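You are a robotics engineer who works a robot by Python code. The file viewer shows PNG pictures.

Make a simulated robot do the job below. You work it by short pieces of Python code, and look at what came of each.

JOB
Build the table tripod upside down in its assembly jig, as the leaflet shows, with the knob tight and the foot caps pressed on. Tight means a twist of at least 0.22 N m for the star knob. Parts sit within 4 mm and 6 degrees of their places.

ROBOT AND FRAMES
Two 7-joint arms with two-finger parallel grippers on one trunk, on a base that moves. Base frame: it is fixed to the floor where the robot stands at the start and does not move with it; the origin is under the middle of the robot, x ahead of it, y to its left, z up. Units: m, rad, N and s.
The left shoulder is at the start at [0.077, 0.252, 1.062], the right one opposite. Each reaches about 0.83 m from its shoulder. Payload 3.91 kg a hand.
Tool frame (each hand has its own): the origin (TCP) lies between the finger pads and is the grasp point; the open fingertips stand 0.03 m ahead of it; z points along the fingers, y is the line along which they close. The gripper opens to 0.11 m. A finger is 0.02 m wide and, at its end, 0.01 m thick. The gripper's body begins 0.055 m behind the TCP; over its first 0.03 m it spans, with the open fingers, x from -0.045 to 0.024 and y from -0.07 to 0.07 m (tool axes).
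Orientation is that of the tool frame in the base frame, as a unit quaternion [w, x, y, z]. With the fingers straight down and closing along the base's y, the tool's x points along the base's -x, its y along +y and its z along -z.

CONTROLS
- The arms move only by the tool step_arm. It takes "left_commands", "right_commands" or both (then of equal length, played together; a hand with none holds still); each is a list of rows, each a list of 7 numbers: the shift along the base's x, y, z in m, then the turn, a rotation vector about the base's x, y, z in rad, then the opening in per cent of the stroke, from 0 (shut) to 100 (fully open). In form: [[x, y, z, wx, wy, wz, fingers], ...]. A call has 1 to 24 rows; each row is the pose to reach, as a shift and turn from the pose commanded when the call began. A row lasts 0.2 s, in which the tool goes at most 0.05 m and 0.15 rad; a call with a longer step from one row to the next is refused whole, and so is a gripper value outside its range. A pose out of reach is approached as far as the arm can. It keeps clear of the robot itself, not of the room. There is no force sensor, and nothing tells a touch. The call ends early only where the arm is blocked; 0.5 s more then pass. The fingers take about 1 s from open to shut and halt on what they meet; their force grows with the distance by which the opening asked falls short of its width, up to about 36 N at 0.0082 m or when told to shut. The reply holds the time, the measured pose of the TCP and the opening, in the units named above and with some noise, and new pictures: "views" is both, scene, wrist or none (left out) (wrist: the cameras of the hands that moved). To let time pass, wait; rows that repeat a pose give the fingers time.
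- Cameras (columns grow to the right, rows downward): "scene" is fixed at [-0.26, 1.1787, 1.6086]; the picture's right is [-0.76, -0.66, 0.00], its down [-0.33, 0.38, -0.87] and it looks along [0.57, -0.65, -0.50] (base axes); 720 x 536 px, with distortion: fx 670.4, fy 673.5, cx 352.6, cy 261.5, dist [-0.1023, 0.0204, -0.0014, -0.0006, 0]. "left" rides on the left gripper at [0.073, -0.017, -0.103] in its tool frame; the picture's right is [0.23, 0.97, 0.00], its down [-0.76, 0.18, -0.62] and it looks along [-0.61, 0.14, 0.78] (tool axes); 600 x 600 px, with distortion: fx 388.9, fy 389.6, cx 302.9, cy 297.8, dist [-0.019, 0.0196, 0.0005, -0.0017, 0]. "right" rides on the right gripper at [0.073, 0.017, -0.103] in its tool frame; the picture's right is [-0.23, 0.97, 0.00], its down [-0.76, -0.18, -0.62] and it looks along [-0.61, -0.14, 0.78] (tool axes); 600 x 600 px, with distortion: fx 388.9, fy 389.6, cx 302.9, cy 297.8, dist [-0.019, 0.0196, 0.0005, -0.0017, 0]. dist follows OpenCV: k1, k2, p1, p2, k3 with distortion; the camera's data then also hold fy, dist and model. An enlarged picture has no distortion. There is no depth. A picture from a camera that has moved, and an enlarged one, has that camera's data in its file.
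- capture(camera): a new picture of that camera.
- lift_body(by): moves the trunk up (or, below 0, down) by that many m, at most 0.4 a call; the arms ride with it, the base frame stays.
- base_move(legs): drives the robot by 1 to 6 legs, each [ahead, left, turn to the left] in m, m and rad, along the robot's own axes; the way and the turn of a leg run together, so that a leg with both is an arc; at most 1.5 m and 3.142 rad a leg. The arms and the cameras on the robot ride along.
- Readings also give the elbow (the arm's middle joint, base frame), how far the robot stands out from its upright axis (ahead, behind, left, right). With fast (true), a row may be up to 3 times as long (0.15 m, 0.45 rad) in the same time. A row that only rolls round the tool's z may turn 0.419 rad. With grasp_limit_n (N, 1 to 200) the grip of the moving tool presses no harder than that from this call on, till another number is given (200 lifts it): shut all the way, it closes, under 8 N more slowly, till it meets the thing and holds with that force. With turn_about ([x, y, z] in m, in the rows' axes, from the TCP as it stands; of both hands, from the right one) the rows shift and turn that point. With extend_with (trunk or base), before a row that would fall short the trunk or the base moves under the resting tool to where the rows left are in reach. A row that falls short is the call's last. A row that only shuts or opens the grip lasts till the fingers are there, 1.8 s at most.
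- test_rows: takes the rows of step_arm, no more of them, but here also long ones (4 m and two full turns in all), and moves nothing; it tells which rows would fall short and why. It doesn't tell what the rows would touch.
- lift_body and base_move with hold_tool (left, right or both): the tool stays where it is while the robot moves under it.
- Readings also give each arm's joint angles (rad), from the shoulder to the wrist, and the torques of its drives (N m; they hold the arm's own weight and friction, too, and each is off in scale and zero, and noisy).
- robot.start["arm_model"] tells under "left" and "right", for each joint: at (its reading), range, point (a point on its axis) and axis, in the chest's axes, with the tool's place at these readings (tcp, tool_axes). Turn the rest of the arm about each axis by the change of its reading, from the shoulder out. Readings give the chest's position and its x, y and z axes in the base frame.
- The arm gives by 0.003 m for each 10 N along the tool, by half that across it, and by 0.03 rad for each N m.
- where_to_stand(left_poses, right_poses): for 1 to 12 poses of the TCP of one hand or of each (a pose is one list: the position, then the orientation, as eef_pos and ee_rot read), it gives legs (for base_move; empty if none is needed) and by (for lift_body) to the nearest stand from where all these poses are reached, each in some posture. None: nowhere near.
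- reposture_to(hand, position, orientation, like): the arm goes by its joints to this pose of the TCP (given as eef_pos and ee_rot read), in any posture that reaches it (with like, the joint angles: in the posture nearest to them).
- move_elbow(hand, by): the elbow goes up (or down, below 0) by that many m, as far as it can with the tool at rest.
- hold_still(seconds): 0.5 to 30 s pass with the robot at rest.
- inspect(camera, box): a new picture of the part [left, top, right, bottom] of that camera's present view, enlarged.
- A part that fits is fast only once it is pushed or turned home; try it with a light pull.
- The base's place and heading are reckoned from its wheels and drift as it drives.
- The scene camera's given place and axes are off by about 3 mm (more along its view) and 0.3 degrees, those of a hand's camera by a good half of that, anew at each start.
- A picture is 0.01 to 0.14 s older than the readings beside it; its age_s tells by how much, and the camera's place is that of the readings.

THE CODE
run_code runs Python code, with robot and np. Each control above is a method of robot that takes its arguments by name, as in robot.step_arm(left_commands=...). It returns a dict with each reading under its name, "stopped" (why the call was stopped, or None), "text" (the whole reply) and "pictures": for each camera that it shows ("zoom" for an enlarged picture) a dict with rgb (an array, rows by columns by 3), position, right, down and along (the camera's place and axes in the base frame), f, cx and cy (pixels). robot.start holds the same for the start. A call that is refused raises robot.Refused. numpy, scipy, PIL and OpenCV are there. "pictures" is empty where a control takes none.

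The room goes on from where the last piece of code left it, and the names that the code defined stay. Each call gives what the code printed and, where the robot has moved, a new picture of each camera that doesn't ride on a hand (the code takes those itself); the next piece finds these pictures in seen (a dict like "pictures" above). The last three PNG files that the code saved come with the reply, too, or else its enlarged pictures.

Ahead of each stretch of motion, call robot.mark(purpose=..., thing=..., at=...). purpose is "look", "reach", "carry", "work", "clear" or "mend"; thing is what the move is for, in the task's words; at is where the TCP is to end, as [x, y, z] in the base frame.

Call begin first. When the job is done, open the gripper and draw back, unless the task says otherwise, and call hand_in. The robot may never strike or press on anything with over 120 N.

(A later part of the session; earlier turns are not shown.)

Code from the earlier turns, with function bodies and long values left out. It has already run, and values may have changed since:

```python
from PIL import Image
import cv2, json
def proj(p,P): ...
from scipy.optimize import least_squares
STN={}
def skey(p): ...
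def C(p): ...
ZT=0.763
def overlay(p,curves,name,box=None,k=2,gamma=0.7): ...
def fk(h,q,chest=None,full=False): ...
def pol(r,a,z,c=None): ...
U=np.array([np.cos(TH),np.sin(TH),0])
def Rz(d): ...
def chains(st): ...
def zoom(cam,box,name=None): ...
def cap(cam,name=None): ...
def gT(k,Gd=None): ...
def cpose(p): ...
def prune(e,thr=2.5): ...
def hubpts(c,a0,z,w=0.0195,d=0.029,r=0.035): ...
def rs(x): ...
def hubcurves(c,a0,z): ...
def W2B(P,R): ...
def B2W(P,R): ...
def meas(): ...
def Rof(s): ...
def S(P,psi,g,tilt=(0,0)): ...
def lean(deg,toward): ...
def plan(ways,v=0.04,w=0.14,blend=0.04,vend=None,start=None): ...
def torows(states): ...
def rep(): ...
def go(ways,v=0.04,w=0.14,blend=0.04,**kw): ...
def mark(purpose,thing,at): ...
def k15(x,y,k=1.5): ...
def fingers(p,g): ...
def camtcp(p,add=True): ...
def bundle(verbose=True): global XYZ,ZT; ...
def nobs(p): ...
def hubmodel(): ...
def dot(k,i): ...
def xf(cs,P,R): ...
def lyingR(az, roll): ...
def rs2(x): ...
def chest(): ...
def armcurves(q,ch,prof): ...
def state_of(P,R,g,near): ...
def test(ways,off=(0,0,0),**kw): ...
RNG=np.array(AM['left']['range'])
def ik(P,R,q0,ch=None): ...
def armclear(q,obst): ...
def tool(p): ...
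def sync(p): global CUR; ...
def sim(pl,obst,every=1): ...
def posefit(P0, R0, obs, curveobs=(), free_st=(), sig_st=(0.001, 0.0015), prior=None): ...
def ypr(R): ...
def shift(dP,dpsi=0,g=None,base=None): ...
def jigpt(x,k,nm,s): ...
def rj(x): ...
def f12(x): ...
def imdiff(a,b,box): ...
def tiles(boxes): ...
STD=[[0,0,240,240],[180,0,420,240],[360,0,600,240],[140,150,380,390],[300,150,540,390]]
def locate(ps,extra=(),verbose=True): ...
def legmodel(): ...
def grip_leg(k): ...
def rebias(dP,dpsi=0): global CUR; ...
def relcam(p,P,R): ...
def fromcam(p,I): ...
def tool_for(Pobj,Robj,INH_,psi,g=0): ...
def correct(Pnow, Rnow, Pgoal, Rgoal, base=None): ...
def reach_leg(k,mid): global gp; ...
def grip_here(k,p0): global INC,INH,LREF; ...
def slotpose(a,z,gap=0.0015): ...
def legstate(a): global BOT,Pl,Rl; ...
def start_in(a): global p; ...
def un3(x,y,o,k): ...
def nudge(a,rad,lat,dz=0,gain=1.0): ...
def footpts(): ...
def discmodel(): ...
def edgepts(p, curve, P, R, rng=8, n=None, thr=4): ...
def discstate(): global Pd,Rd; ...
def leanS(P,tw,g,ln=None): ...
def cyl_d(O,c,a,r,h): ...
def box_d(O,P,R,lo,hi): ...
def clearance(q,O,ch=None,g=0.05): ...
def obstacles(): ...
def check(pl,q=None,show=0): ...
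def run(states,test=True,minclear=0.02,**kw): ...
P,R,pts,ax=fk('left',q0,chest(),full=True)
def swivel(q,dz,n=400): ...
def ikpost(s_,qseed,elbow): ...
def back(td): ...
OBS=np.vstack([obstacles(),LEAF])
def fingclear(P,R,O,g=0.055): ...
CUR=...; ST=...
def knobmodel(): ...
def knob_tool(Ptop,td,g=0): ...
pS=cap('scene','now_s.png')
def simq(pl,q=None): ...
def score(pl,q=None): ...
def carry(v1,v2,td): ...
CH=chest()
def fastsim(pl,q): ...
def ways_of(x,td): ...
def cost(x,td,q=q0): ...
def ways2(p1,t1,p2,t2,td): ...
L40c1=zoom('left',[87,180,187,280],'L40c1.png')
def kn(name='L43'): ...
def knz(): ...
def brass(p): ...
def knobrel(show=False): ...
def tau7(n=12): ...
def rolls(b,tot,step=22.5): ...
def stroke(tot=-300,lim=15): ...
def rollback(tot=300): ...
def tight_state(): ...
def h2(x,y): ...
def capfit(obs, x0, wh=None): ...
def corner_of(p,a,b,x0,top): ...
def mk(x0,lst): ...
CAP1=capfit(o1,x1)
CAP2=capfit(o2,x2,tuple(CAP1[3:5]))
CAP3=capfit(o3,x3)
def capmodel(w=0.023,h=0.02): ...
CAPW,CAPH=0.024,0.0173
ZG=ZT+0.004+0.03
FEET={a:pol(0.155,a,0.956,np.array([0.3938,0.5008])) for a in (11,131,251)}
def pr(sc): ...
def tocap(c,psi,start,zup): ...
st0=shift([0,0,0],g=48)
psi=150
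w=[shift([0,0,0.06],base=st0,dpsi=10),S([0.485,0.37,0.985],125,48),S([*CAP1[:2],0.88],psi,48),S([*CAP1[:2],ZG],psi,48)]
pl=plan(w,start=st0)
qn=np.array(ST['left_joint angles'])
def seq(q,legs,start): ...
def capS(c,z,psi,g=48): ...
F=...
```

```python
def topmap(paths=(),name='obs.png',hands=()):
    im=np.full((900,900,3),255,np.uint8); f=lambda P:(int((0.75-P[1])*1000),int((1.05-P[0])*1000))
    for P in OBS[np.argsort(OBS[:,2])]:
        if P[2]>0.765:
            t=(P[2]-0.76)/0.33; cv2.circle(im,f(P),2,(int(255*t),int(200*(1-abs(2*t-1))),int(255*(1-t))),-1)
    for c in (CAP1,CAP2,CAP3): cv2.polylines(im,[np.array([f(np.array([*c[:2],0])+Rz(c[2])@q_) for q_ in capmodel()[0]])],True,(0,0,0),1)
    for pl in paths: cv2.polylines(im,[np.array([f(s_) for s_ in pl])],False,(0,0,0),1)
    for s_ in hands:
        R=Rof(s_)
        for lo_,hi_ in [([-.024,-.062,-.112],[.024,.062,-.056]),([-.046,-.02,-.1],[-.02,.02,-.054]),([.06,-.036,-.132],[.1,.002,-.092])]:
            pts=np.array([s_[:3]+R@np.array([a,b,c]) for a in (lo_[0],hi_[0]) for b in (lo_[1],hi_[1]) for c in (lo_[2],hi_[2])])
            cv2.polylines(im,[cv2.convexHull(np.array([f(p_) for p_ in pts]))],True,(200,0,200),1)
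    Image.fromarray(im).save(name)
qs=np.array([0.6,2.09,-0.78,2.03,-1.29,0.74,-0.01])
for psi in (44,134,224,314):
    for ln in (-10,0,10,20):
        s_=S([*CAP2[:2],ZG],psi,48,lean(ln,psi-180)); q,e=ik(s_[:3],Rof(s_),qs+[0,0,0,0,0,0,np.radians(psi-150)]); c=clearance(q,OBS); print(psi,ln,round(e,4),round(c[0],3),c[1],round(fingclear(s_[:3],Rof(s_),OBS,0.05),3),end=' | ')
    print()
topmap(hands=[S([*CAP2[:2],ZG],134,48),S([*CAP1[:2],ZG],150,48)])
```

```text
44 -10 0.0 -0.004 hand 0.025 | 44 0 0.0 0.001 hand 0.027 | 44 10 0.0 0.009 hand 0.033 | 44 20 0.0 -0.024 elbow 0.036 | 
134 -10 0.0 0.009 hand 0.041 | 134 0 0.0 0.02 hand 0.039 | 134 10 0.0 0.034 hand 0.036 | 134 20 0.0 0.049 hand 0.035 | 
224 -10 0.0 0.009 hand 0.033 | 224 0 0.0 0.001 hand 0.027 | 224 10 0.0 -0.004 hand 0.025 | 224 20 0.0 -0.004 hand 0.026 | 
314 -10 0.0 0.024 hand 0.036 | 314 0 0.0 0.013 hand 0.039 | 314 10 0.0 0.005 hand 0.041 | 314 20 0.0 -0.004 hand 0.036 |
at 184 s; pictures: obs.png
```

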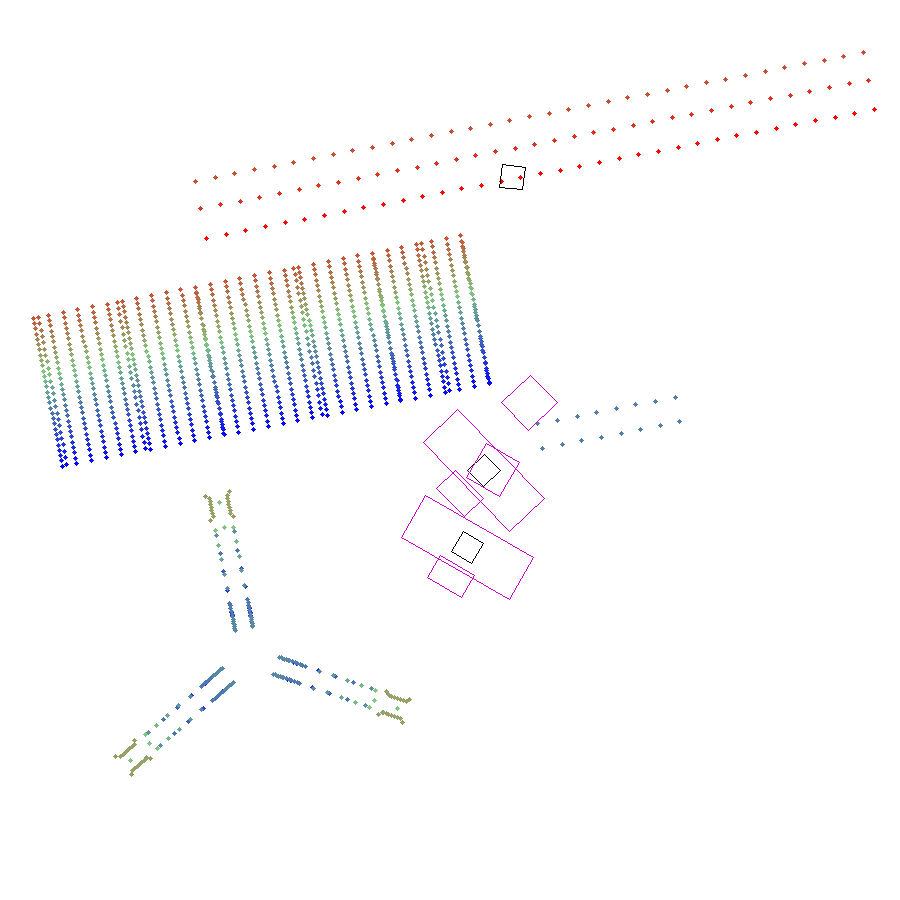

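```python
def capL(c,z,td,ln,g=48): return leanS([c[0],c[1],z],td,g,ln)
C3=np.array([*CAP3[:2],0])
for up_ in (0,0.08,0.12):
    q=swivel(qn,up_)[-1] if up_ else qn
    print('elbow +',up_,q.round(2))
    td3=4; G3=C3-0.018*np.array([-np.sin(np.radians(td3)),np.cos(np.radians(td3)),0])
    legs=[('to cap2',[shift([0,0,0.06],base=st0,dpsi=10),S([0.52,0.36,0.985],120,48),capS(CAP2,0.89,134),capS(CAP2,ZG,134)]),
          ('far',[capS(CAP2,0.90,134),S([0.555,0.42,1.02],170,0),capS(F[11],1.02,191),capS(F[11],0.976,191)]),
          ('to cap3',[capS(F[11],1.04,191),leanS([0.62,0.30,1.03],11,0,5),leanS([0.76,0.17,0.93],11,0,25),capL(G3-0.04*U,0.84,td3,38),capL(G3,0.795,td3,38)]),
          ('left',[capL(G3-0.04*U,0.84,td3,38),leanS([0.76,0.16,0.93],22,0,38),leanS([0.62,0.25,1.0],75,0,38),leanS([0.42,0.48,1.03],125,0,38),capL(F[131],1.01,131,38),capL(F[131],0.97,131,38)]),
          ('to cap1',[capL(F[131],1.03,131,38),leanS([0.42,0.45,1.04],100,0,15),capS(CAP1,0.93,240),capS(CAP1,ZG,240)]),
          ('right',[capS(CAP1,0.90,240),S([0.44,0.31,1.03],251,0),capS(F[251],1.02,251),capS(F[251],0.976,251)])]
    seq(q,legs,st0)
```

```text
elbow + 0 [ 1.92  2.29 -1.4   1.69 -1.43  1.57 -2.12]
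to cap2  n14 e0.000 clr(0.02, 'hand', 13) el1.07 lim0.27 dq0.23 q [ 1.47  1.64 -1.17  1.78 -1.58  1.3  -0.25] [0.31 0.4  1.07]
far      n13 e0.000 clr(0.034, 'hand', 0) el1.07 lim0.07 dq0.16 q [ 1.63  1.78 -0.88  1.03 -1.58  1.79 -0.13] [0.27 0.41 1.1 ]
to cap3  n19 e0.003 clr(0.002, 'elbow', 9) el0.96 lim0.00 dq0.26 q [ 1.56  0.9  -0.76  0.83 -2.25  0.94  0.32] [0.45 0.24 0.96]
left     n27 e0.084 clr(0.013, 'hand', 1) el0.96 lim0.00 dq0.93 q [ 1.62  2.38 -1.4   1.62 -1.83  1.62  1.98] [0.1  0.4  1.17]
to cap1  n17 e0.000 clr(0.031, 'forearm', 16) el1.10 lim0.16 dq0.11 q [ 1.57  1.87 -1.38  2.03 -1.58  1.18  1.63] [0.25 0.41 1.1 ]
right    n11 e0.000 clr(0.042, 'forearm', 0) el1.11 lim0.10 dq0.12 q [ 1.96  2.47 -1.16  2.25 -1.27  1.71  1.47] [0.04 0.4  1.11]
elbow + 0.08 [ 1.51  2.35 -1.37  1.69 -1.17  1.27 -2.2 ]
to cap2  n14 e0.000 clr(0.02, 'hand', 13) el1.15 lim0.18 dq0.21 q [ 0.38  1.89 -0.35  1.78 -1.33  0.99 -0.29] [0.34 0.37 1.15]
far      n13 e0.000 clr(0.034, 'hand', 0) el1.16 lim0.34 dq0.16 q [ 0.77  2.07 -0.81  1.03 -0.84  1.39 -0.27] [0.28 0.37 1.2 ]
to cap3  n19 e0.000 clr(0.01, 'hand', 16) el1.08 lim0.09 dq0.18 q [-0.79  2.34  0.39  0.83 -0.88  0.37  0.31] [0.48 0.21 1.08]
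left     n27 e0.000 clr(0.013, 'hand', 1) el1.12 lim0.00 dq0.43 q [ 0.96  2.45 -1.47  1.62 -1.34  1.09  1.99] [0.18 0.34 1.28]
to cap1  n17 e0.001 clr(0.053, 'forearm', 16) el1.16 lim0.00 dq0.09 q [ 0.94  1.96 -0.95  2.03 -1.44  0.94  1.61] [0.28 0.39 1.16]
right    n11 e0.000 clr(0.062, 'hand', 0) el1.17 lim0.00 dq0.23 q [ 1.71  2.56 -1.14  2.25 -1.18  1.49  1.39] [0.04 0.37 1.18]
elbow + 0.12 [ 1.3   2.38 -1.37  1.69 -1.    1.13 -2.29]
to cap2  n14 e0.000 clr(0.02, 'hand', 13) el1.22 lim0.12 dq0.20 q [ 0.06  2.26 -0.43  1.78 -0.8   0.61 -0.58] [0.39 0.29 1.22]
far      n13 e0.000 clr(0.034, 'hand', 0) el1.23 lim0.14 dq0.16 q [ 0.48  2.2  -0.94  1.03 -0.44  1.26 -0.45] [0.31 0.34 1.23]
to cap3  n19 e0.000 clr(0.01, 'hand', 16) el1.09 lim0.00 dq0.18 q [-0.77  2.38  0.27  0.83 -0.68  0.34  0.22] [0.49 0.2  1.09]
left     n27 e0.007 clr(0.013, 'hand', 1) el1.12 lim0.00 dq0.53 q [ 0.96  2.45 -1.47  1.62 -1.34  1.09  1.99] [0.18 0.34 1.28]
to cap1  n17 e0.001 clr(0.053, 'forearm', 16) el1.16 lim0.00 dq0.09 q [ 0.94  1.96 -0.95  2.03 -1.44  0.94  1.61] [0.28 0.39 1.16]
right    n11 e0.000 clr(0.062, 'hand', 0) el1.17 lim0.00 dq0.23 q [ 1.71  2.56 -1.14  2.25 -1.18  1.49  1.39] [0.04 0.37 1.18]
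at 184 s; pictures: none, as the robot has not moved
```

```python
mark('clear','star knob',CUR[:3])
ok=run([shift([0,0,0],g=48)])
Lk=zoom('left',[235,205,365,335],'Lk.png')
mark('reach','foot cap',[*CAP2[:2],ZG])
ST=robot.move_elbow(hand='left',by=0.10); print(ST['stopped']); rep()
Ss=zoom('scene',[235,275,415,410],'Ss.png')
```

```text
t 184.8 meas [ 0.3977  0.5006  0.9184 68.0506  0.0357  0.1571  0.053 ] err mm [ 1.1  2.1 -0.1] deg [0.05 0.04 0.16] 
 q [1.92, 2.29, -1.395, 1.693, -1.429, 1.566, -2.136] tau [-5.44, 3.58, 9.57, -0.62, 0.11, -0.16, -0.15] elbow [0.0955, 0.416, 1.1065] chest z 1.0705
None
t 186.2 meas [ 0.3977  0.5005  0.9183 68.2098  0.1306  0.2211  0.053 ] err mm [ 1.1  2.  -0.2] deg [0.21 0.13 0.22] 
 q [1.422, 2.358, -1.361, 1.691, -1.101, 1.215, -2.248] tau [-3.28, 11.41, 8.18, -2.99, 0.07, -0.05, -0.13] elbow [0.1245, 0.385, 1.2051] chest z 1.0687
at 186 s; pictures: scene, Lk.png, Ss.png
```

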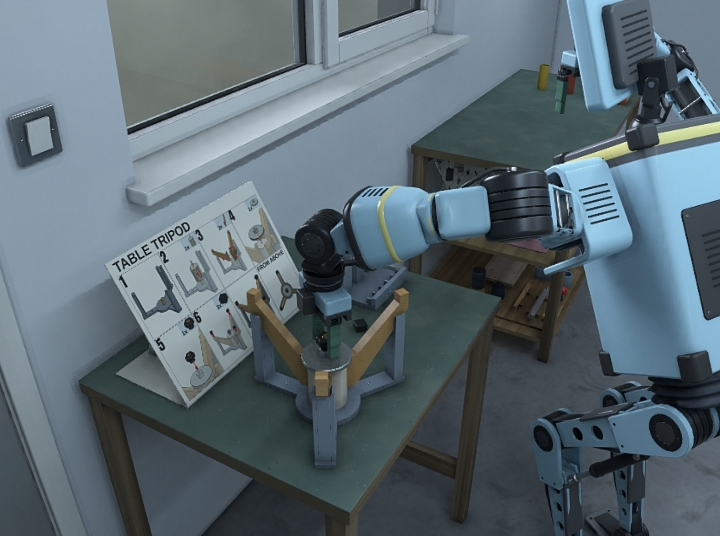

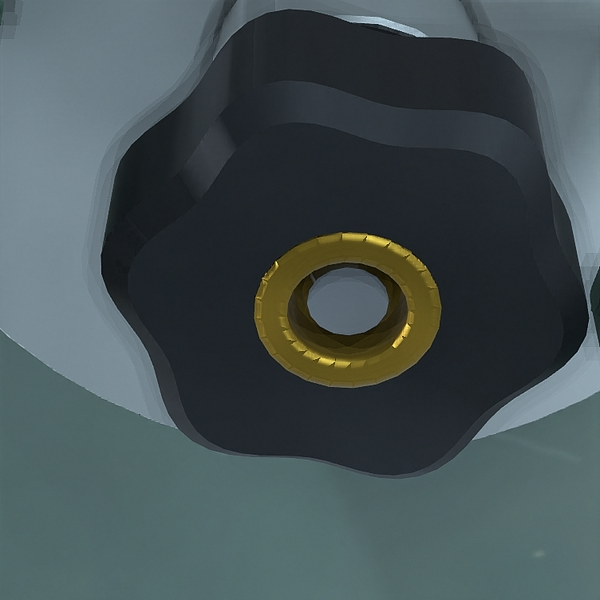

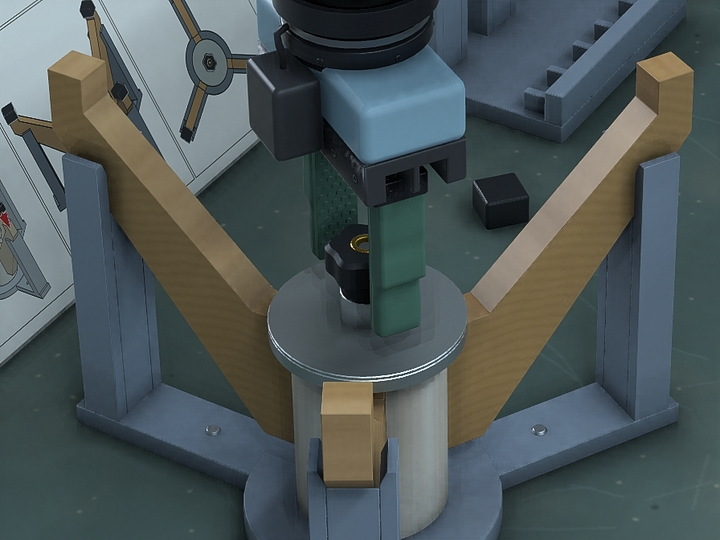

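```python
w=[shift([0,0,0.062],dpsi=8),S([0.52,0.36,0.985],120,45),capS(CAP2,0.90,134,42),capS(CAP2,0.83,134,42)]
pl=plan(w,blend=[0.02,0.06,0.04]); print(check(pl,show=3)[:2],[round(fingclear(s_[:3],Rof(s_),OBS,0.053),3) for s_ in pl]); print(pl[:4,:4].round(3))
ok=run(pl)
L60=cap('left','L60.png')
tl=tiles(STD); locate(tl)
```

```text
[0.397 0.498 0.941] [ 1.41  2.39 -1.31  1.69 -1.07  1.26 -2.21] 0.0 0.081 hand [0.12 0.38 1.21]
[0.445 0.445 0.982] [ 1.21  2.39 -1.08  1.73 -0.97  1.28 -1.69] 0.0 0.093 hand [0.15 0.37 1.25]
[0.513 0.365 0.978] [ 0.93  2.33 -0.81  1.77 -0.9   1.19 -1.07] 0.0 0.115 hand [0.22 0.35 1.26]
[0.569 0.283 0.913] [ 0.56  2.23 -0.52  1.81 -0.93  1.01 -0.58] 0.0 0.116 hand [0.3  0.33 1.25]
[0.579 0.266 0.83 ] [ 0.31  2.14 -0.42  1.8  -1.04  0.84 -0.43] 0.0 0.039 hand [0.35 0.33 1.21]
((0.039, 'hand', 12, array([0.35, 0.33, 1.21])), 0.0) [np.float64(0.037), np.float64(0.07), np.float64(0.068), np.float64(0.069), np.float64(0.076), np.float64(0.091), np.float64(0.112), np.float64(0.141), np.float64(0.108), np.float64(0.069), np.float64(0.048), np.float64(0.047), np.float64(0.047)]
[[ 0.397  0.498  0.941 70.841]
 [ 0.401  0.494  0.977 77.034]
 [ 0.422  0.47   0.981 85.062]
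 [ 0.445  0.445  0.982 93.09 ]]
t 189.3 meas [  0.579    0.2656   0.8298 133.869   -0.3424  -0.2271   0.0466] err mm [-0.5 -0.6 -0.2] deg [-0.13 -0.34 -0.23] 
 q [0.3, 2.162, -0.438, 1.808, -1.004, 0.805, -0.452] tau [8.59, 14.29, 6.33, -2.84, 0.09, -0.28, -0.13] elbow [0.3448, 0.3256, 1.2204] chest z 1.0689
located: n 13 + 0 rms 0.26 corr mm [ 0.9 -0.6  0. ] sd [0.24 0.25 0.16] 
 tool [  0.5766   0.2643   0.8296 133.8441  -0.2728  -0.3136   0.    ] cmd [  0.5794   0.2662   0.83   134.       0.       0.      42.    ]
at 189 s; pictures: scene, L60.png
```

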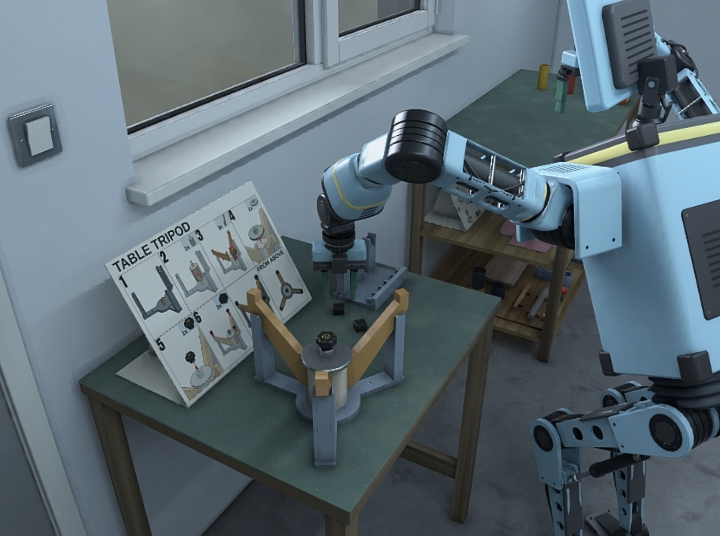

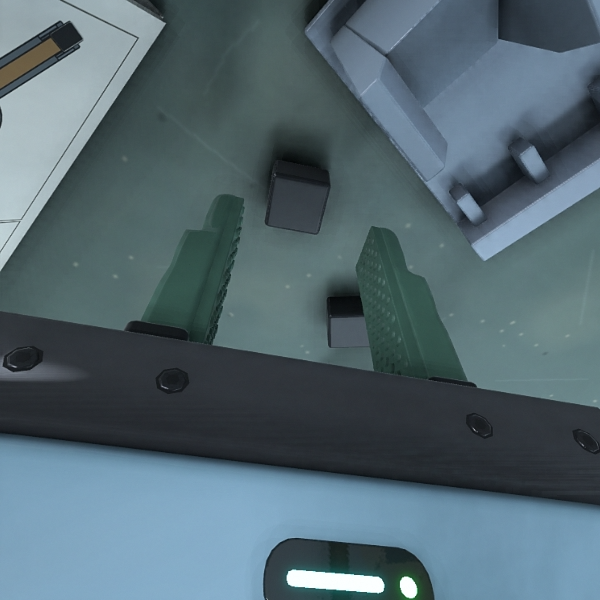

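```python
L60c=zoom('left',[248,145,348,245],'L60c.png')
S60=zoom('scene',[310,275,400,365],'S60.png')
overlay(L60c,[c@Rz(CAP2[2]).T+[*CAP2[:2],ZT+CAPH] for c in capmodel(CAPW,CAPH)],'ov.png',k=2,gamma=0.55)
```

```text
at 189 s; pictures: L60c.png, S60.png, ov.png
```

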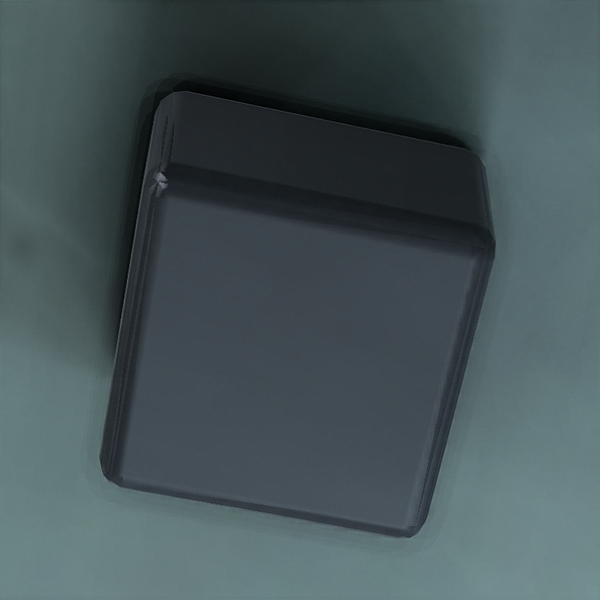

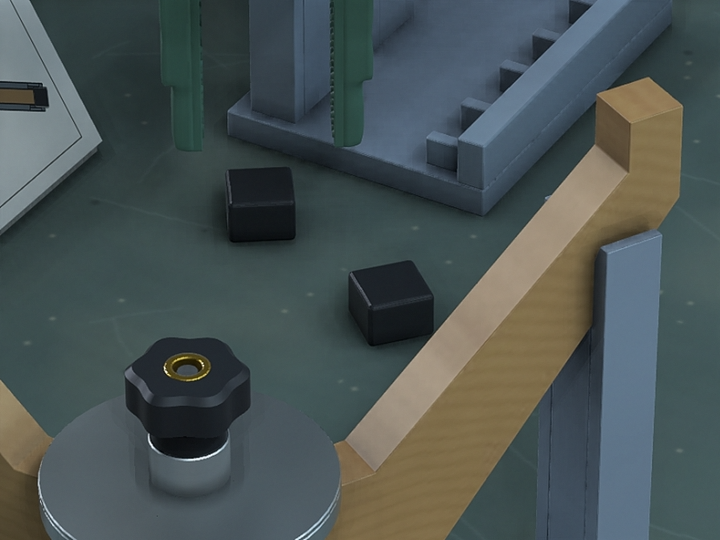

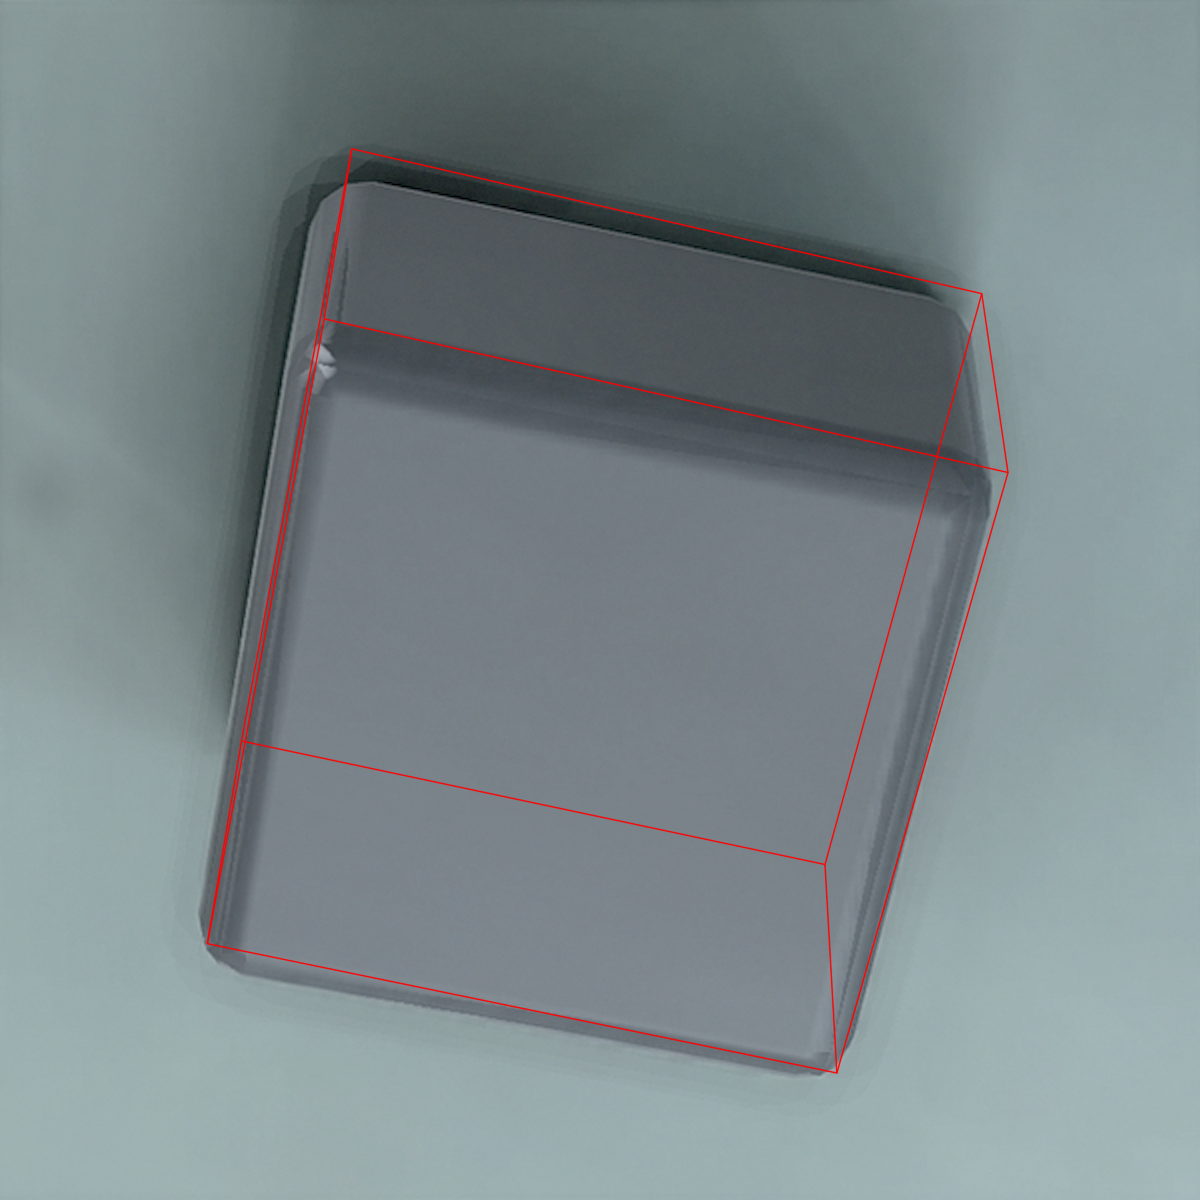

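```python
from scipy.spatial import ConvexHull
def cappts(w,h,r,rb=0.0):
    pts=[]
    for sx in (1,-1):
        for sy in (1,-1):
            for a in np.radians(np.linspace(0,90,7)):
                for e in np.radians(np.linspace(0,90,6)):
                    pts.append([sx*(w/2-r+r*np.cos(a)*np.cos(e)),sy*(w/2-r+r*np.sin(a)*np.cos(e)),-r+r*np.sin(e)])
                pts.append([sx*(w/2-r+r*np.cos(a)),sy*(w/2-r+r*np.sin(a)),-h])
    return np.array(pts)
def sil_d(cp,M,pts):
    uv=proj(cp,M); E=ConvexHull(uv).equations; return (np.array(pts)@E[:,:2].T+E[:,2]).max(1)
def sil(cp,M):
    uv=proj(cp,M); v=ConvexHull(uv).vertices; return M[np.r_[v,v[0]]]
pl60=[h2(*x) for x in [(380,182),(650,239),(930,297),(977,400),(988,520),(920,790),(853,1040),(800,1074),(520,1023),(245,973),(200,910),(255,570),(308,232),(325,198),(962,320),(215,957),(840,1063)]]
ps60=[(234,168.5),(286,166),(296.5,205),(297,234),(290,239.5),(236,241.5),(228,232),(225,190)]
def f(x):
    M=cappts(x[3],x[4],x[5])@Rz(x[2]).T+[x[0],x[1],ZT+x[4]]
    return np.r_[sil_d(C(L60c),M,pl60)/1.5,sil_d(C(S60),M+[x[6],x[7],0],ps60)/0.7,x[6]/0.0005,x[7]/0.0005]
s=least_squares(f,[*CAP2[:3],0.024,0.0173,0.0015,0,0],x_scale=[.001,.001,1,.001,.001,.001,.001,.001],diff_step=None); print(s.x.round(5),s.fun.round(1))
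CAP2=s.x[:3].copy(); CAPW,CAPH,CAPR=s.x[3:6]; CM=cappts(CAPW,CAPH,CAPR)
M=CM@Rz(CAP2[2]).T+[*CAP2[:2],ZT+CAPH]
overlay(L60c,[sil(C(L60c),M)],'ov.png',k=1,gamma=0.55)
Pt,Rt=tool(L60c); print('cap - tool',((np.array([*CAP2[:2],0])-Pt)*1000).round(1))
```

```text
[ 0.5786  0.2672 45.5182  0.0251  0.017   0.0021  0.0012 -0.0015] [-0.1 -0.8 -1.   0.   0.3  0.8 -0.  -0.5 -0.8 -0.7  0.6 -0.   0.8 -0.
 -0.2  0.1  0.7  0.5  0.7  0.5  0.8 -0.8 -1.5  0.2  0.8  2.4 -2.9]
cap - tool [   2.1    2.8 -829.6]
at 189 s; pictures: ov.png
```

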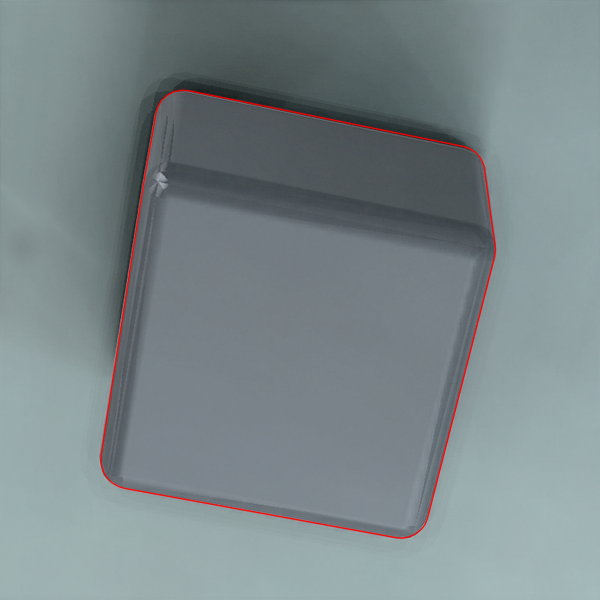

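```python
def cappts(w,h,r,rb=None):
    rb=r if rb is None else rb; pts=[]
    for sx in (1,-1):
        for sy in (1,-1):
            for a in np.radians(np.linspace(0,90,7)):
                for e in np.radians(np.linspace(0,90,6)):
                    pts.append([sx*(w/2-r+r*np.cos(a)*np.cos(e)),sy*(w/2-r+r*np.sin(a)*np.cos(e)),-r+r*np.sin(e)])
                    rr=r-rb+rb*np.cos(e); pts.append([sx*(w/2-r+rr*np.cos(a)),sy*(w/2-r+rr*np.sin(a)),-h+rb-rb*np.sin(e)])
    return np.array(pts)
p1l=[(262,180),(330,216),(405,256),(434,276),(436,293),(400,358),(367,416),(352,421),(318,412),(250,377),(172,337),(167,322),(205,250),(240,186)]
p1s=[(356,268.5),(410,260.5),(421,273),(433,297),(433.5,330),(428,336),(375,345),(367,339),(350,310),(348.5,276)]
def f(x):
    m=cappts(x[3],x[4],x[5],x[8]); M=m@Rz(x[2]).T+[x[0],x[1],ZT+x[4]]; M1=m@Rz(x[11]).T+[x[9],x[10],ZT+x[4]]
    return np.r_[sil_d(C(L60c),M,pl60)/1.5,sil_d(C(S60),M+[x[6],x[7],0],ps60)/0.7,sil_d(C(L40c1),M1,p1l)/1.5,sil_d(C(S60),M1+[x[6],x[7],0],p1s)/0.7,x[6]/0.0005,x[7]/0.0005]
s=least_squares(f,[*CAP2[:3],0.0248,0.018,0.002,0,0,0.0015,*CAP1[:3]],x_scale=[.001,.001,1,.001,.001,.001,.001,.001,.001,.001,.001,1]); print((s.x*1000).round(2),s.fun.round(1))
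CAP2=s.x[:3].copy(); CAPW,CAPH,CAPR=s.x[3:6]; CAPRB=s.x[8]; CAP1=s.x[9:12].copy(); CM=cappts(CAPW,CAPH,CAPR,CAPRB)
Sz=zoom('scene',[328,295,376,340])
overlay(Sz,[sil(C(Sz),CM@Rz(c[2]).T+[*c[:2],ZT+CAPH]) for c in (CAP1,CAP2)],'ov.png',k=1,gamma=0.55)
```

```text
[  579.12   266.86 45506.86    25.02    18.07     2.17    -0.18    -0.22
     2.     502.17   282.58 59210.75] [ 0.2 -0.5 -0.6 -0.6 -0.   0.4 -0.2 -0.2 -0.6 -0.4  0.1 -0.7  0.2  0.3
 -0.1  0.2  0.9 -0.1  0.2  0.4  0.7 -0.6 -1.3  0.7  1.1 -0.3 -0.4 -0.2
  0.2  1.9  1.7  0.9 -1.3 -0.8 -0.5  0.7  0.6  1.   1.2  0.7 -2.   0.2
 -1.5 -0.   1.9 -0.1 -1.8 -0.9 -0.1 -0.4 -0.4]
at 189 s; pictures: ov.png
```

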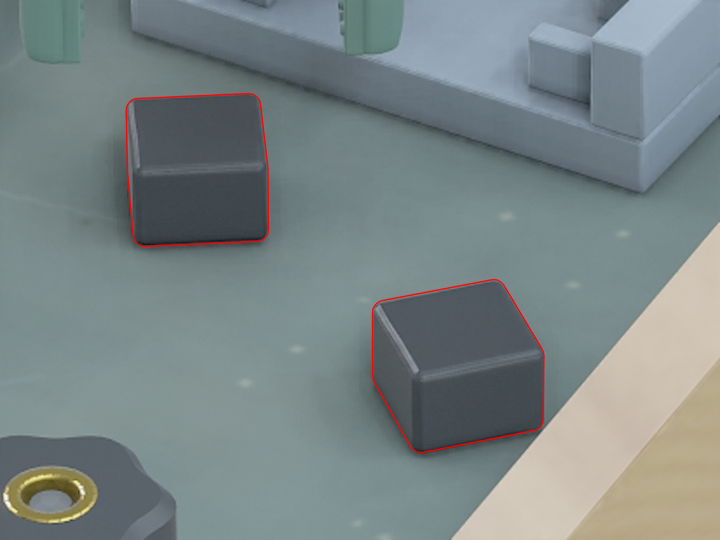

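```python
mark('reach','foot cap',[*CAP2[:2],ZG])
goal=S([CAP2[0]+0.002,CAP2[1]+0.0012,ZG],135.6,34)
pl=plan([goal],v=0.016); print(len(pl),check(pl)[:2])
ok=run(pl,minclear=0.015)
tl=tiles(STD); locate(tl)
L61=zoom('left',[230,150,380,300],'L61.png')
M=CM@Rz(CAP2[2]).T+[*CAP2[:2],ZT+CAPH]
overlay(L61,[sil(C(L61),M)],'ov.png',k=1,gamma=0.55)
Pt,Rt=tool(L61); print('cap top in tool mm',(Rt.T@(np.array([*CAP2[:2],ZT+CAPH])-Pt)*1000).round(1))
Sz=zoom('scene',[310,275,380,335],'Sz.png')
```

```text
4 ((0.021, 'hand', 3, array([0.37, 0.32, 1.2 ])), 0.0)
t 190.4 meas [  0.5802   0.268    0.7949 135.658   -0.2326  -0.2759   0.0367] err mm [-0.9 -0.1  0.7] deg [ 0.06 -0.23 -0.28] 
 q [0.188, 2.115, -0.394, 1.775, -1.044, 0.747, -0.407] tau [9.5, 13.95, 6.34, -2.98, 0.04, -0.27, -0.04] elbow [0.3591, 0.3288, 1.1991] chest z 1.0689
located: n 9 + 0 rms 1.24 corr mm [ 1.5 -0.9  1.1] sd [0.22 0.22 0.16] 
 tool [  0.5785   0.2673   0.7945 135.5994  -0.1736  -0.1225   0.    ] cmd [  0.5811   0.2681   0.7942 135.6      0.       0.      34.    ]
cap top in tool mm [ 0.7 -0.1 16.3]
at 190 s; pictures: scene, L61.png, ov.png, Sz.png
```

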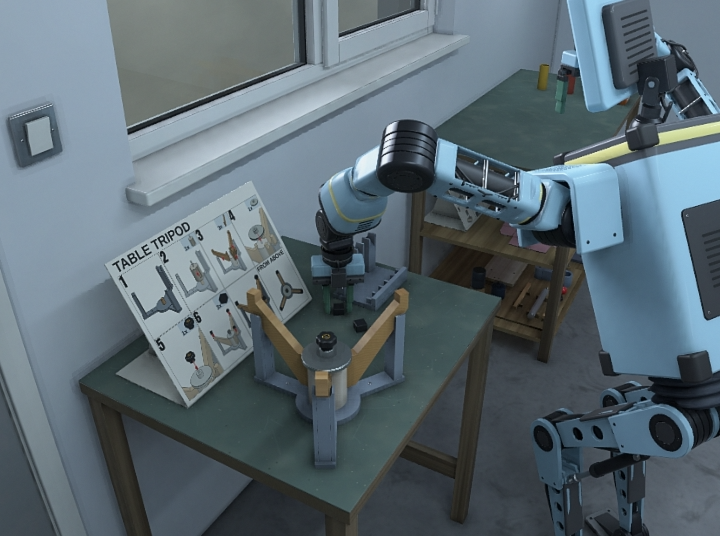

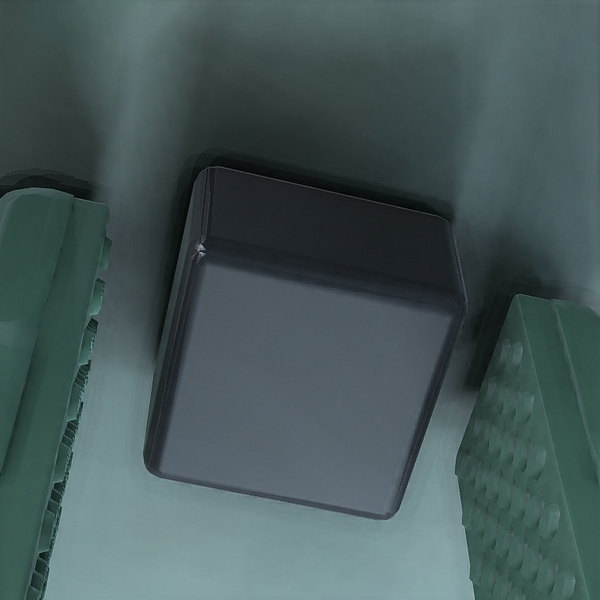

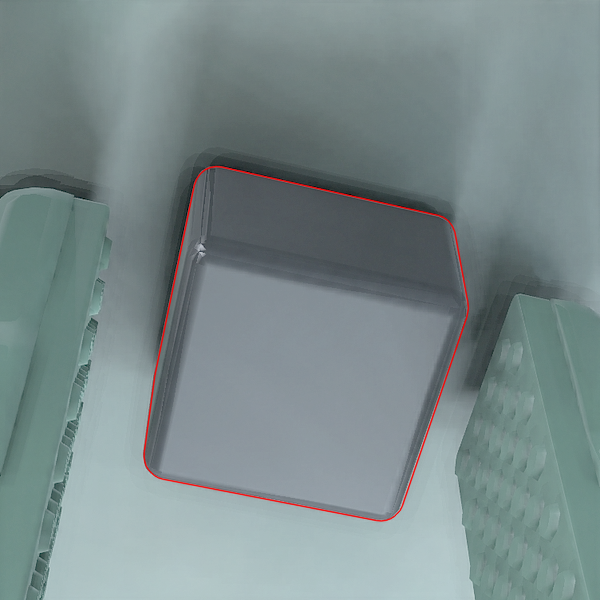

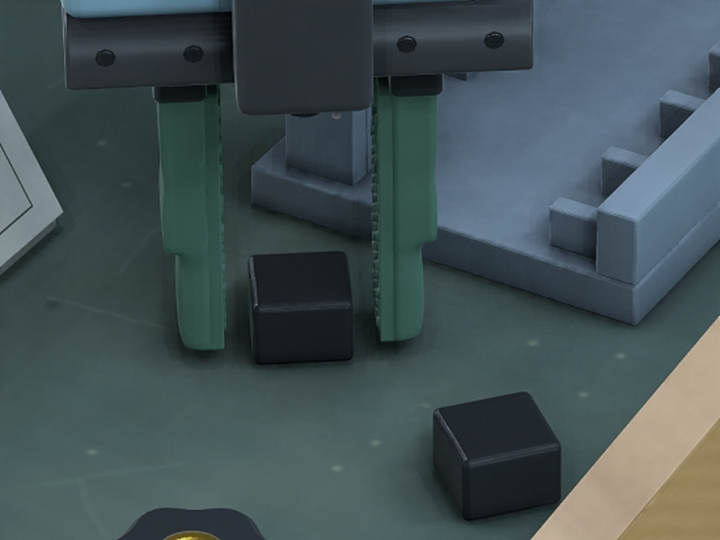

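```python
ok=run([shift([0,0,0],g=0)],minclear=0.015,grasp_limit_n=200)
L62=zoom('left',[230,150,380,300],'L62.png')
def footmodel(w=0.018,l=0.0183,h=0.0178):
    sq=np.array([[1,1],[1,-1],[-1,-1],[-1,1],[1,1]])*[l/2,w/2]
    return [np.c_[sq,np.zeros(5)]]+[np.array([[*s_,0],[*s_,-h if s_[0]<0 else -0.0335]]) for s_ in sq[:4]]
SF={}; ims=[]
for a in (11,131,251):
    uv=proj(C(dict(pS)),FEET[a]-[0,0,0.008])[0]; SF[a]=zoom('scene',[uv[0]-24,uv[1]-18,uv[0]+24,uv[1]+18])
    overlay(SF[a],[c@Rz(a).T+FEET[a] for c in footmodel()],'t.png',k=1,gamma=0.8); ims.append(np.array(Image.open('t.png')))
Image.fromarray(np.vstack(ims)).save('feet.png')
```

```text
t 191.0 meas [  0.5804   0.268    0.7952 135.658   -0.2326  -0.2759   0.0242] err mm [-0.7 -0.1  1. ] deg [ 0.06 -0.23 -0.28] 
 q [0.188, 2.115, -0.394, 1.775, -1.044, 0.747, -0.407] tau [8.52, 13.1, 6.14, -3.01, 0.11, -0.14, -0.12] elbow [0.3591, 0.3288, 1.1991] chest z 1.0689
at 191 s; pictures: scene, L62.png, t.png, feet.png
```

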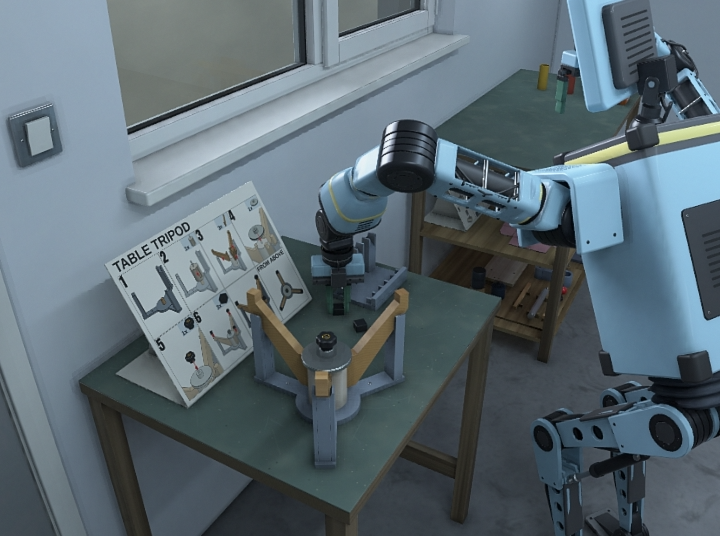

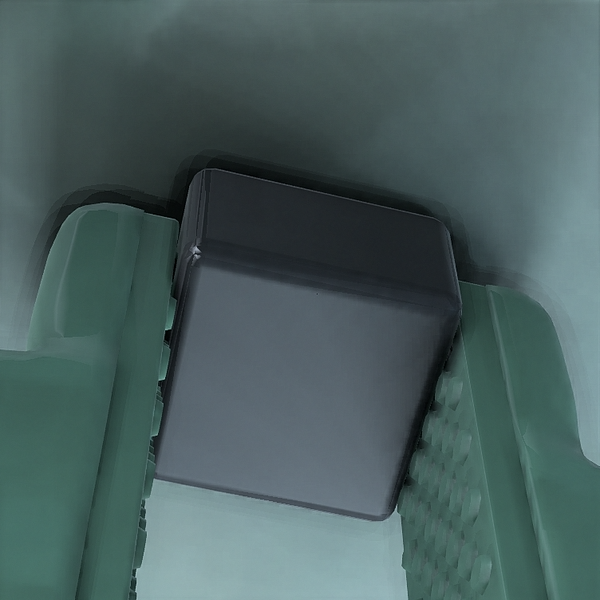

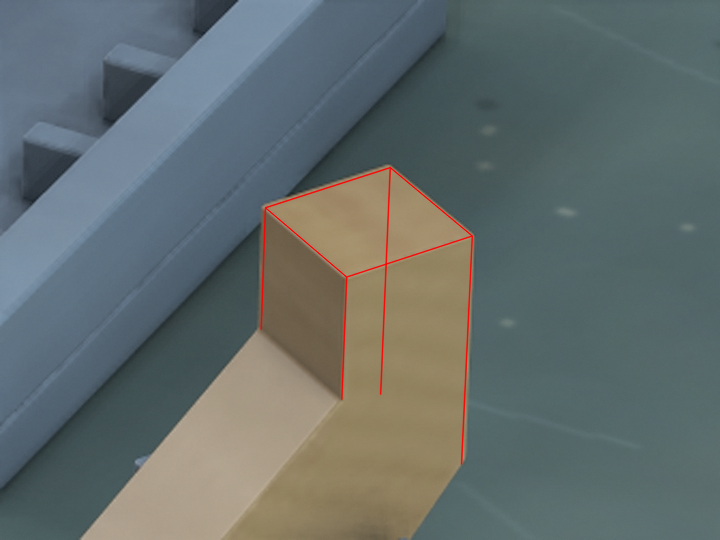

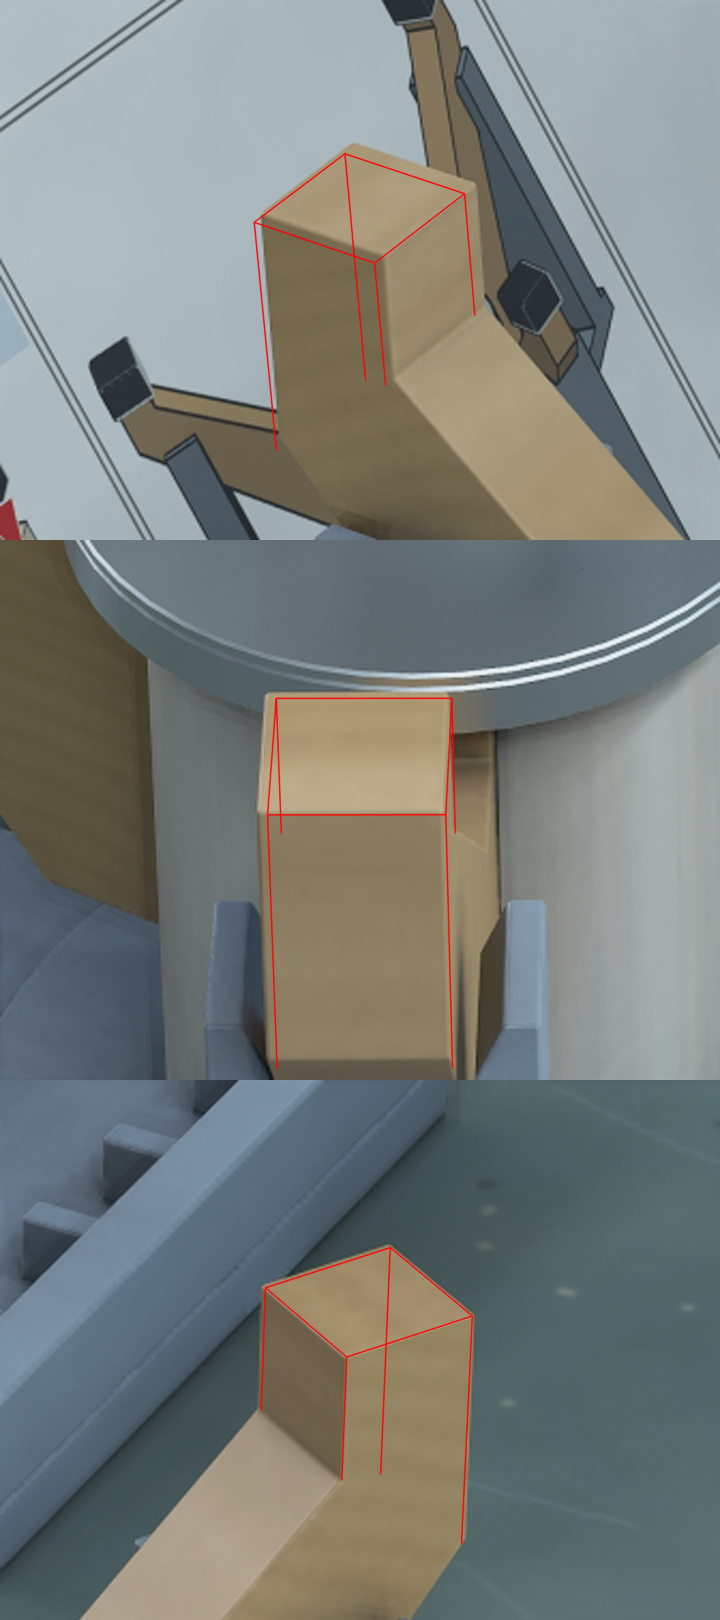

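```python
def capsilfit(p,pts,x0,z):
    cp=C(p); s=least_squares(lambda x:sil_d(cp,CM@Rz(x[2]).T+[x[0],x[1],z],pts),x0,x_scale=[.001,.001,1]); print(s.x.round(4),s.fun.round(1)); return s.x
STN[skey(L62)]=STN.get(skey(L61),np.zeros(6)).copy()
print('tool61/62',tool(L61)[0],tool(L62)[0])
x=capsilfit(L62,[(215,169),(330,195),(435,217),(452,255),(461,300),(380,521),(270,502),(165,481),(183,215),(190,182),(394,513),(445,224)],CAP2,ZT+CAPH)
Pc=np.array([x[0],x[1],ZT+CAPH]); Rc=Rz(x[2]); INC=relcam(L62,Pc,Rc); Pt,Rt=tool(L62); INH=(Rt.T@(Pc-Pt),Rt.T@Rc); print(INH[0],ypr(Rc))
yaw0=x[2]; psi0=135.6
def cap_tool(Ptop,yaw,g=0): return tool_for(np.array(Ptop),Rz(yaw),INH,psi0+yaw-yaw0,g)
FEET[11]=np.array([0.5455,0.5291,0.9562])
FY=101
mark('carry','foot cap',cap_tool(FEET[11]+[0,0,0.003],FY)[:3])
w=[shift([0,0,0.09]),cap_tool([0.56,0.42,1.012],FY-18),cap_tool(FEET[11]+[0,-0.02,0.054],FY),cap_tool(FEET[11]+[0,0,0.043],FY)]
pl=plan(w,blend=[0.04,0.05,0.02]); print(len(pl),check(pl,show=3)[:2],[round(float(fingclear(s_[:3],Rof(s_),OBS,0.026)),3) for s_ in pl]); print(pl[-1])
ok=run(pl)
L63f=cap('left','L63f.png'); L63=zoom('left',[230,150,380,300]); print(imdiff(L62,L63,[190,230,450,480]))
```

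```text
tool61/62 [0.5785 0.2673 0.7945] [0.5787 0.2672 0.7948]
[ 0.5793  0.2673 45.8816] [ 0.2 -1.   0.2 -0.7  0.3  0.2  0.4 -0.8  0.   0.5  0.4  0.7]
[ 0.0003 -0.0005  0.0166] [45.88  0.    0.  ]
[0.581 0.268 0.815] [ 0.24  2.14 -0.41  1.78 -1.02  0.79 -0.42] 0.0 0.033 hand [0.36 0.32 1.21]
[0.576 0.303 0.917] [ 0.53  2.26 -0.55  1.74 -0.85  1.   -0.46] 0.0 0.112 hand [0.31 0.32 1.26]
[0.565 0.384 0.995] [ 0.65  2.33 -0.7   1.52 -0.71  1.19 -0.42] 0.0 0.114 hand [0.28 0.32 1.28]
[0.549 0.486 1.027] [ 0.64  2.28 -0.83  1.16 -0.62  1.35 -0.35] 0.0 0.121 hand [0.28 0.34 1.26]
[0.545 0.529 1.016] [ 0.61  2.19 -0.85  0.98 -0.61  1.4  -0.38] 0.0 0.109 hand [0.3  0.35 1.23]
12 ((0.033, 'hand', 0, array([0.36, 0.32, 1.21])), 0.0) [0.046, 0.046, 0.054, 0.076, 0.108, 0.133, 0.105, 0.078, 0.053, 0.036, 0.032, 0.025]
[  0.5452   0.5286   1.0158 190.718    0.0374  -0.2375   0.    ]
t 193.8 meas [  0.5448   0.5314   1.0174 190.6946   0.1389  -0.2199   0.0242] err mm [-0.4  2.9  1.6] deg [-0.02  0.1   0.02] 
 q [0.607, 2.183, -0.848, 0.965, -0.614, 1.41, -0.391] tau [3.25, 19.8, 4.73, -5.26, 0.0, -0.28, -0.07] elbow [0.2882, 0.349, 1.2305] chest z 1.0685
(0, -1, 0.24)
at 194 s; pictures: scene, L63f.png
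```

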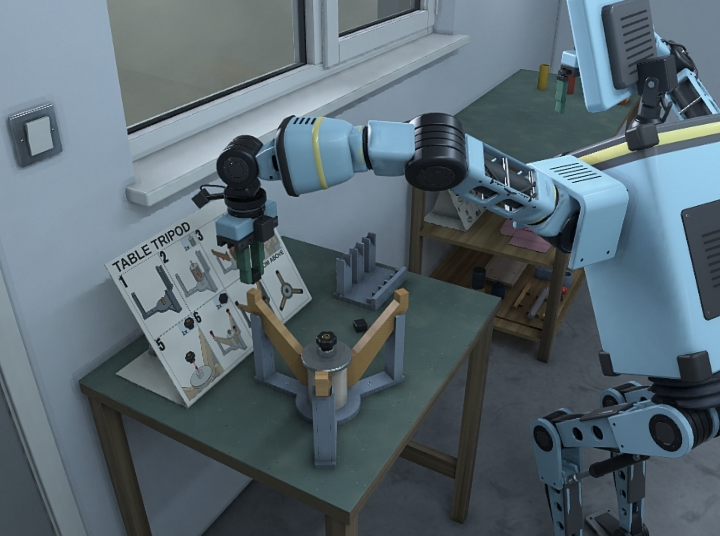

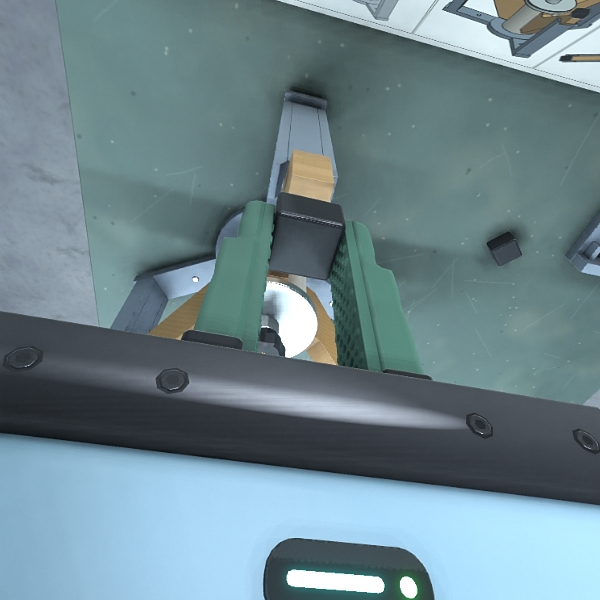

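```python
FT=[[60,0,300,240],[300,20,540,260],[380,130,600,370],[60,130,260,330]]
tl=tiles(FT); locate(tl)
L63z=zoom('left',[258,135,358,235],'L63z.png')
uv=proj(C(pS),FEET[11]+[0,0,0.015])[0]; S63=zoom('scene',[uv[0]-32,uv[1]-24,uv[0]+32,uv[1]+24])
Pc,Rc=fromcam(L63,INC); print(Pc,ypr(Rc))
fm=[c@Rz(11).T+FEET[11] for c in footmodel(0.019,0.019)]
overlay(L63,[sil(C(L63),CM@Rc.T+Pc)]+fm,'ov.png',k=1,gamma=0.6)
overlay(S63,[sil(C(S63),CM@Rc.T+Pc)]+fm,'ov2.png',k=1,gamma=0.6)
```

```text
located: n 56 + 0 rms 0.3 corr mm [ 0.2 -0.6 -0.8] sd [0.32 0.32 0.14] 
 tool [  0.5434   0.5309   1.0171 190.7353   0.0168  -0.2497   0.    ] cmd [  0.5452   0.5286   1.0158 190.718    0.0374  -0.2375   0.    ]
[0.5437 0.5315 1.0005] [101.02  -0.01   0.02]
at 194 s; pictures: L63z.png, ov.png, ov2.png
```

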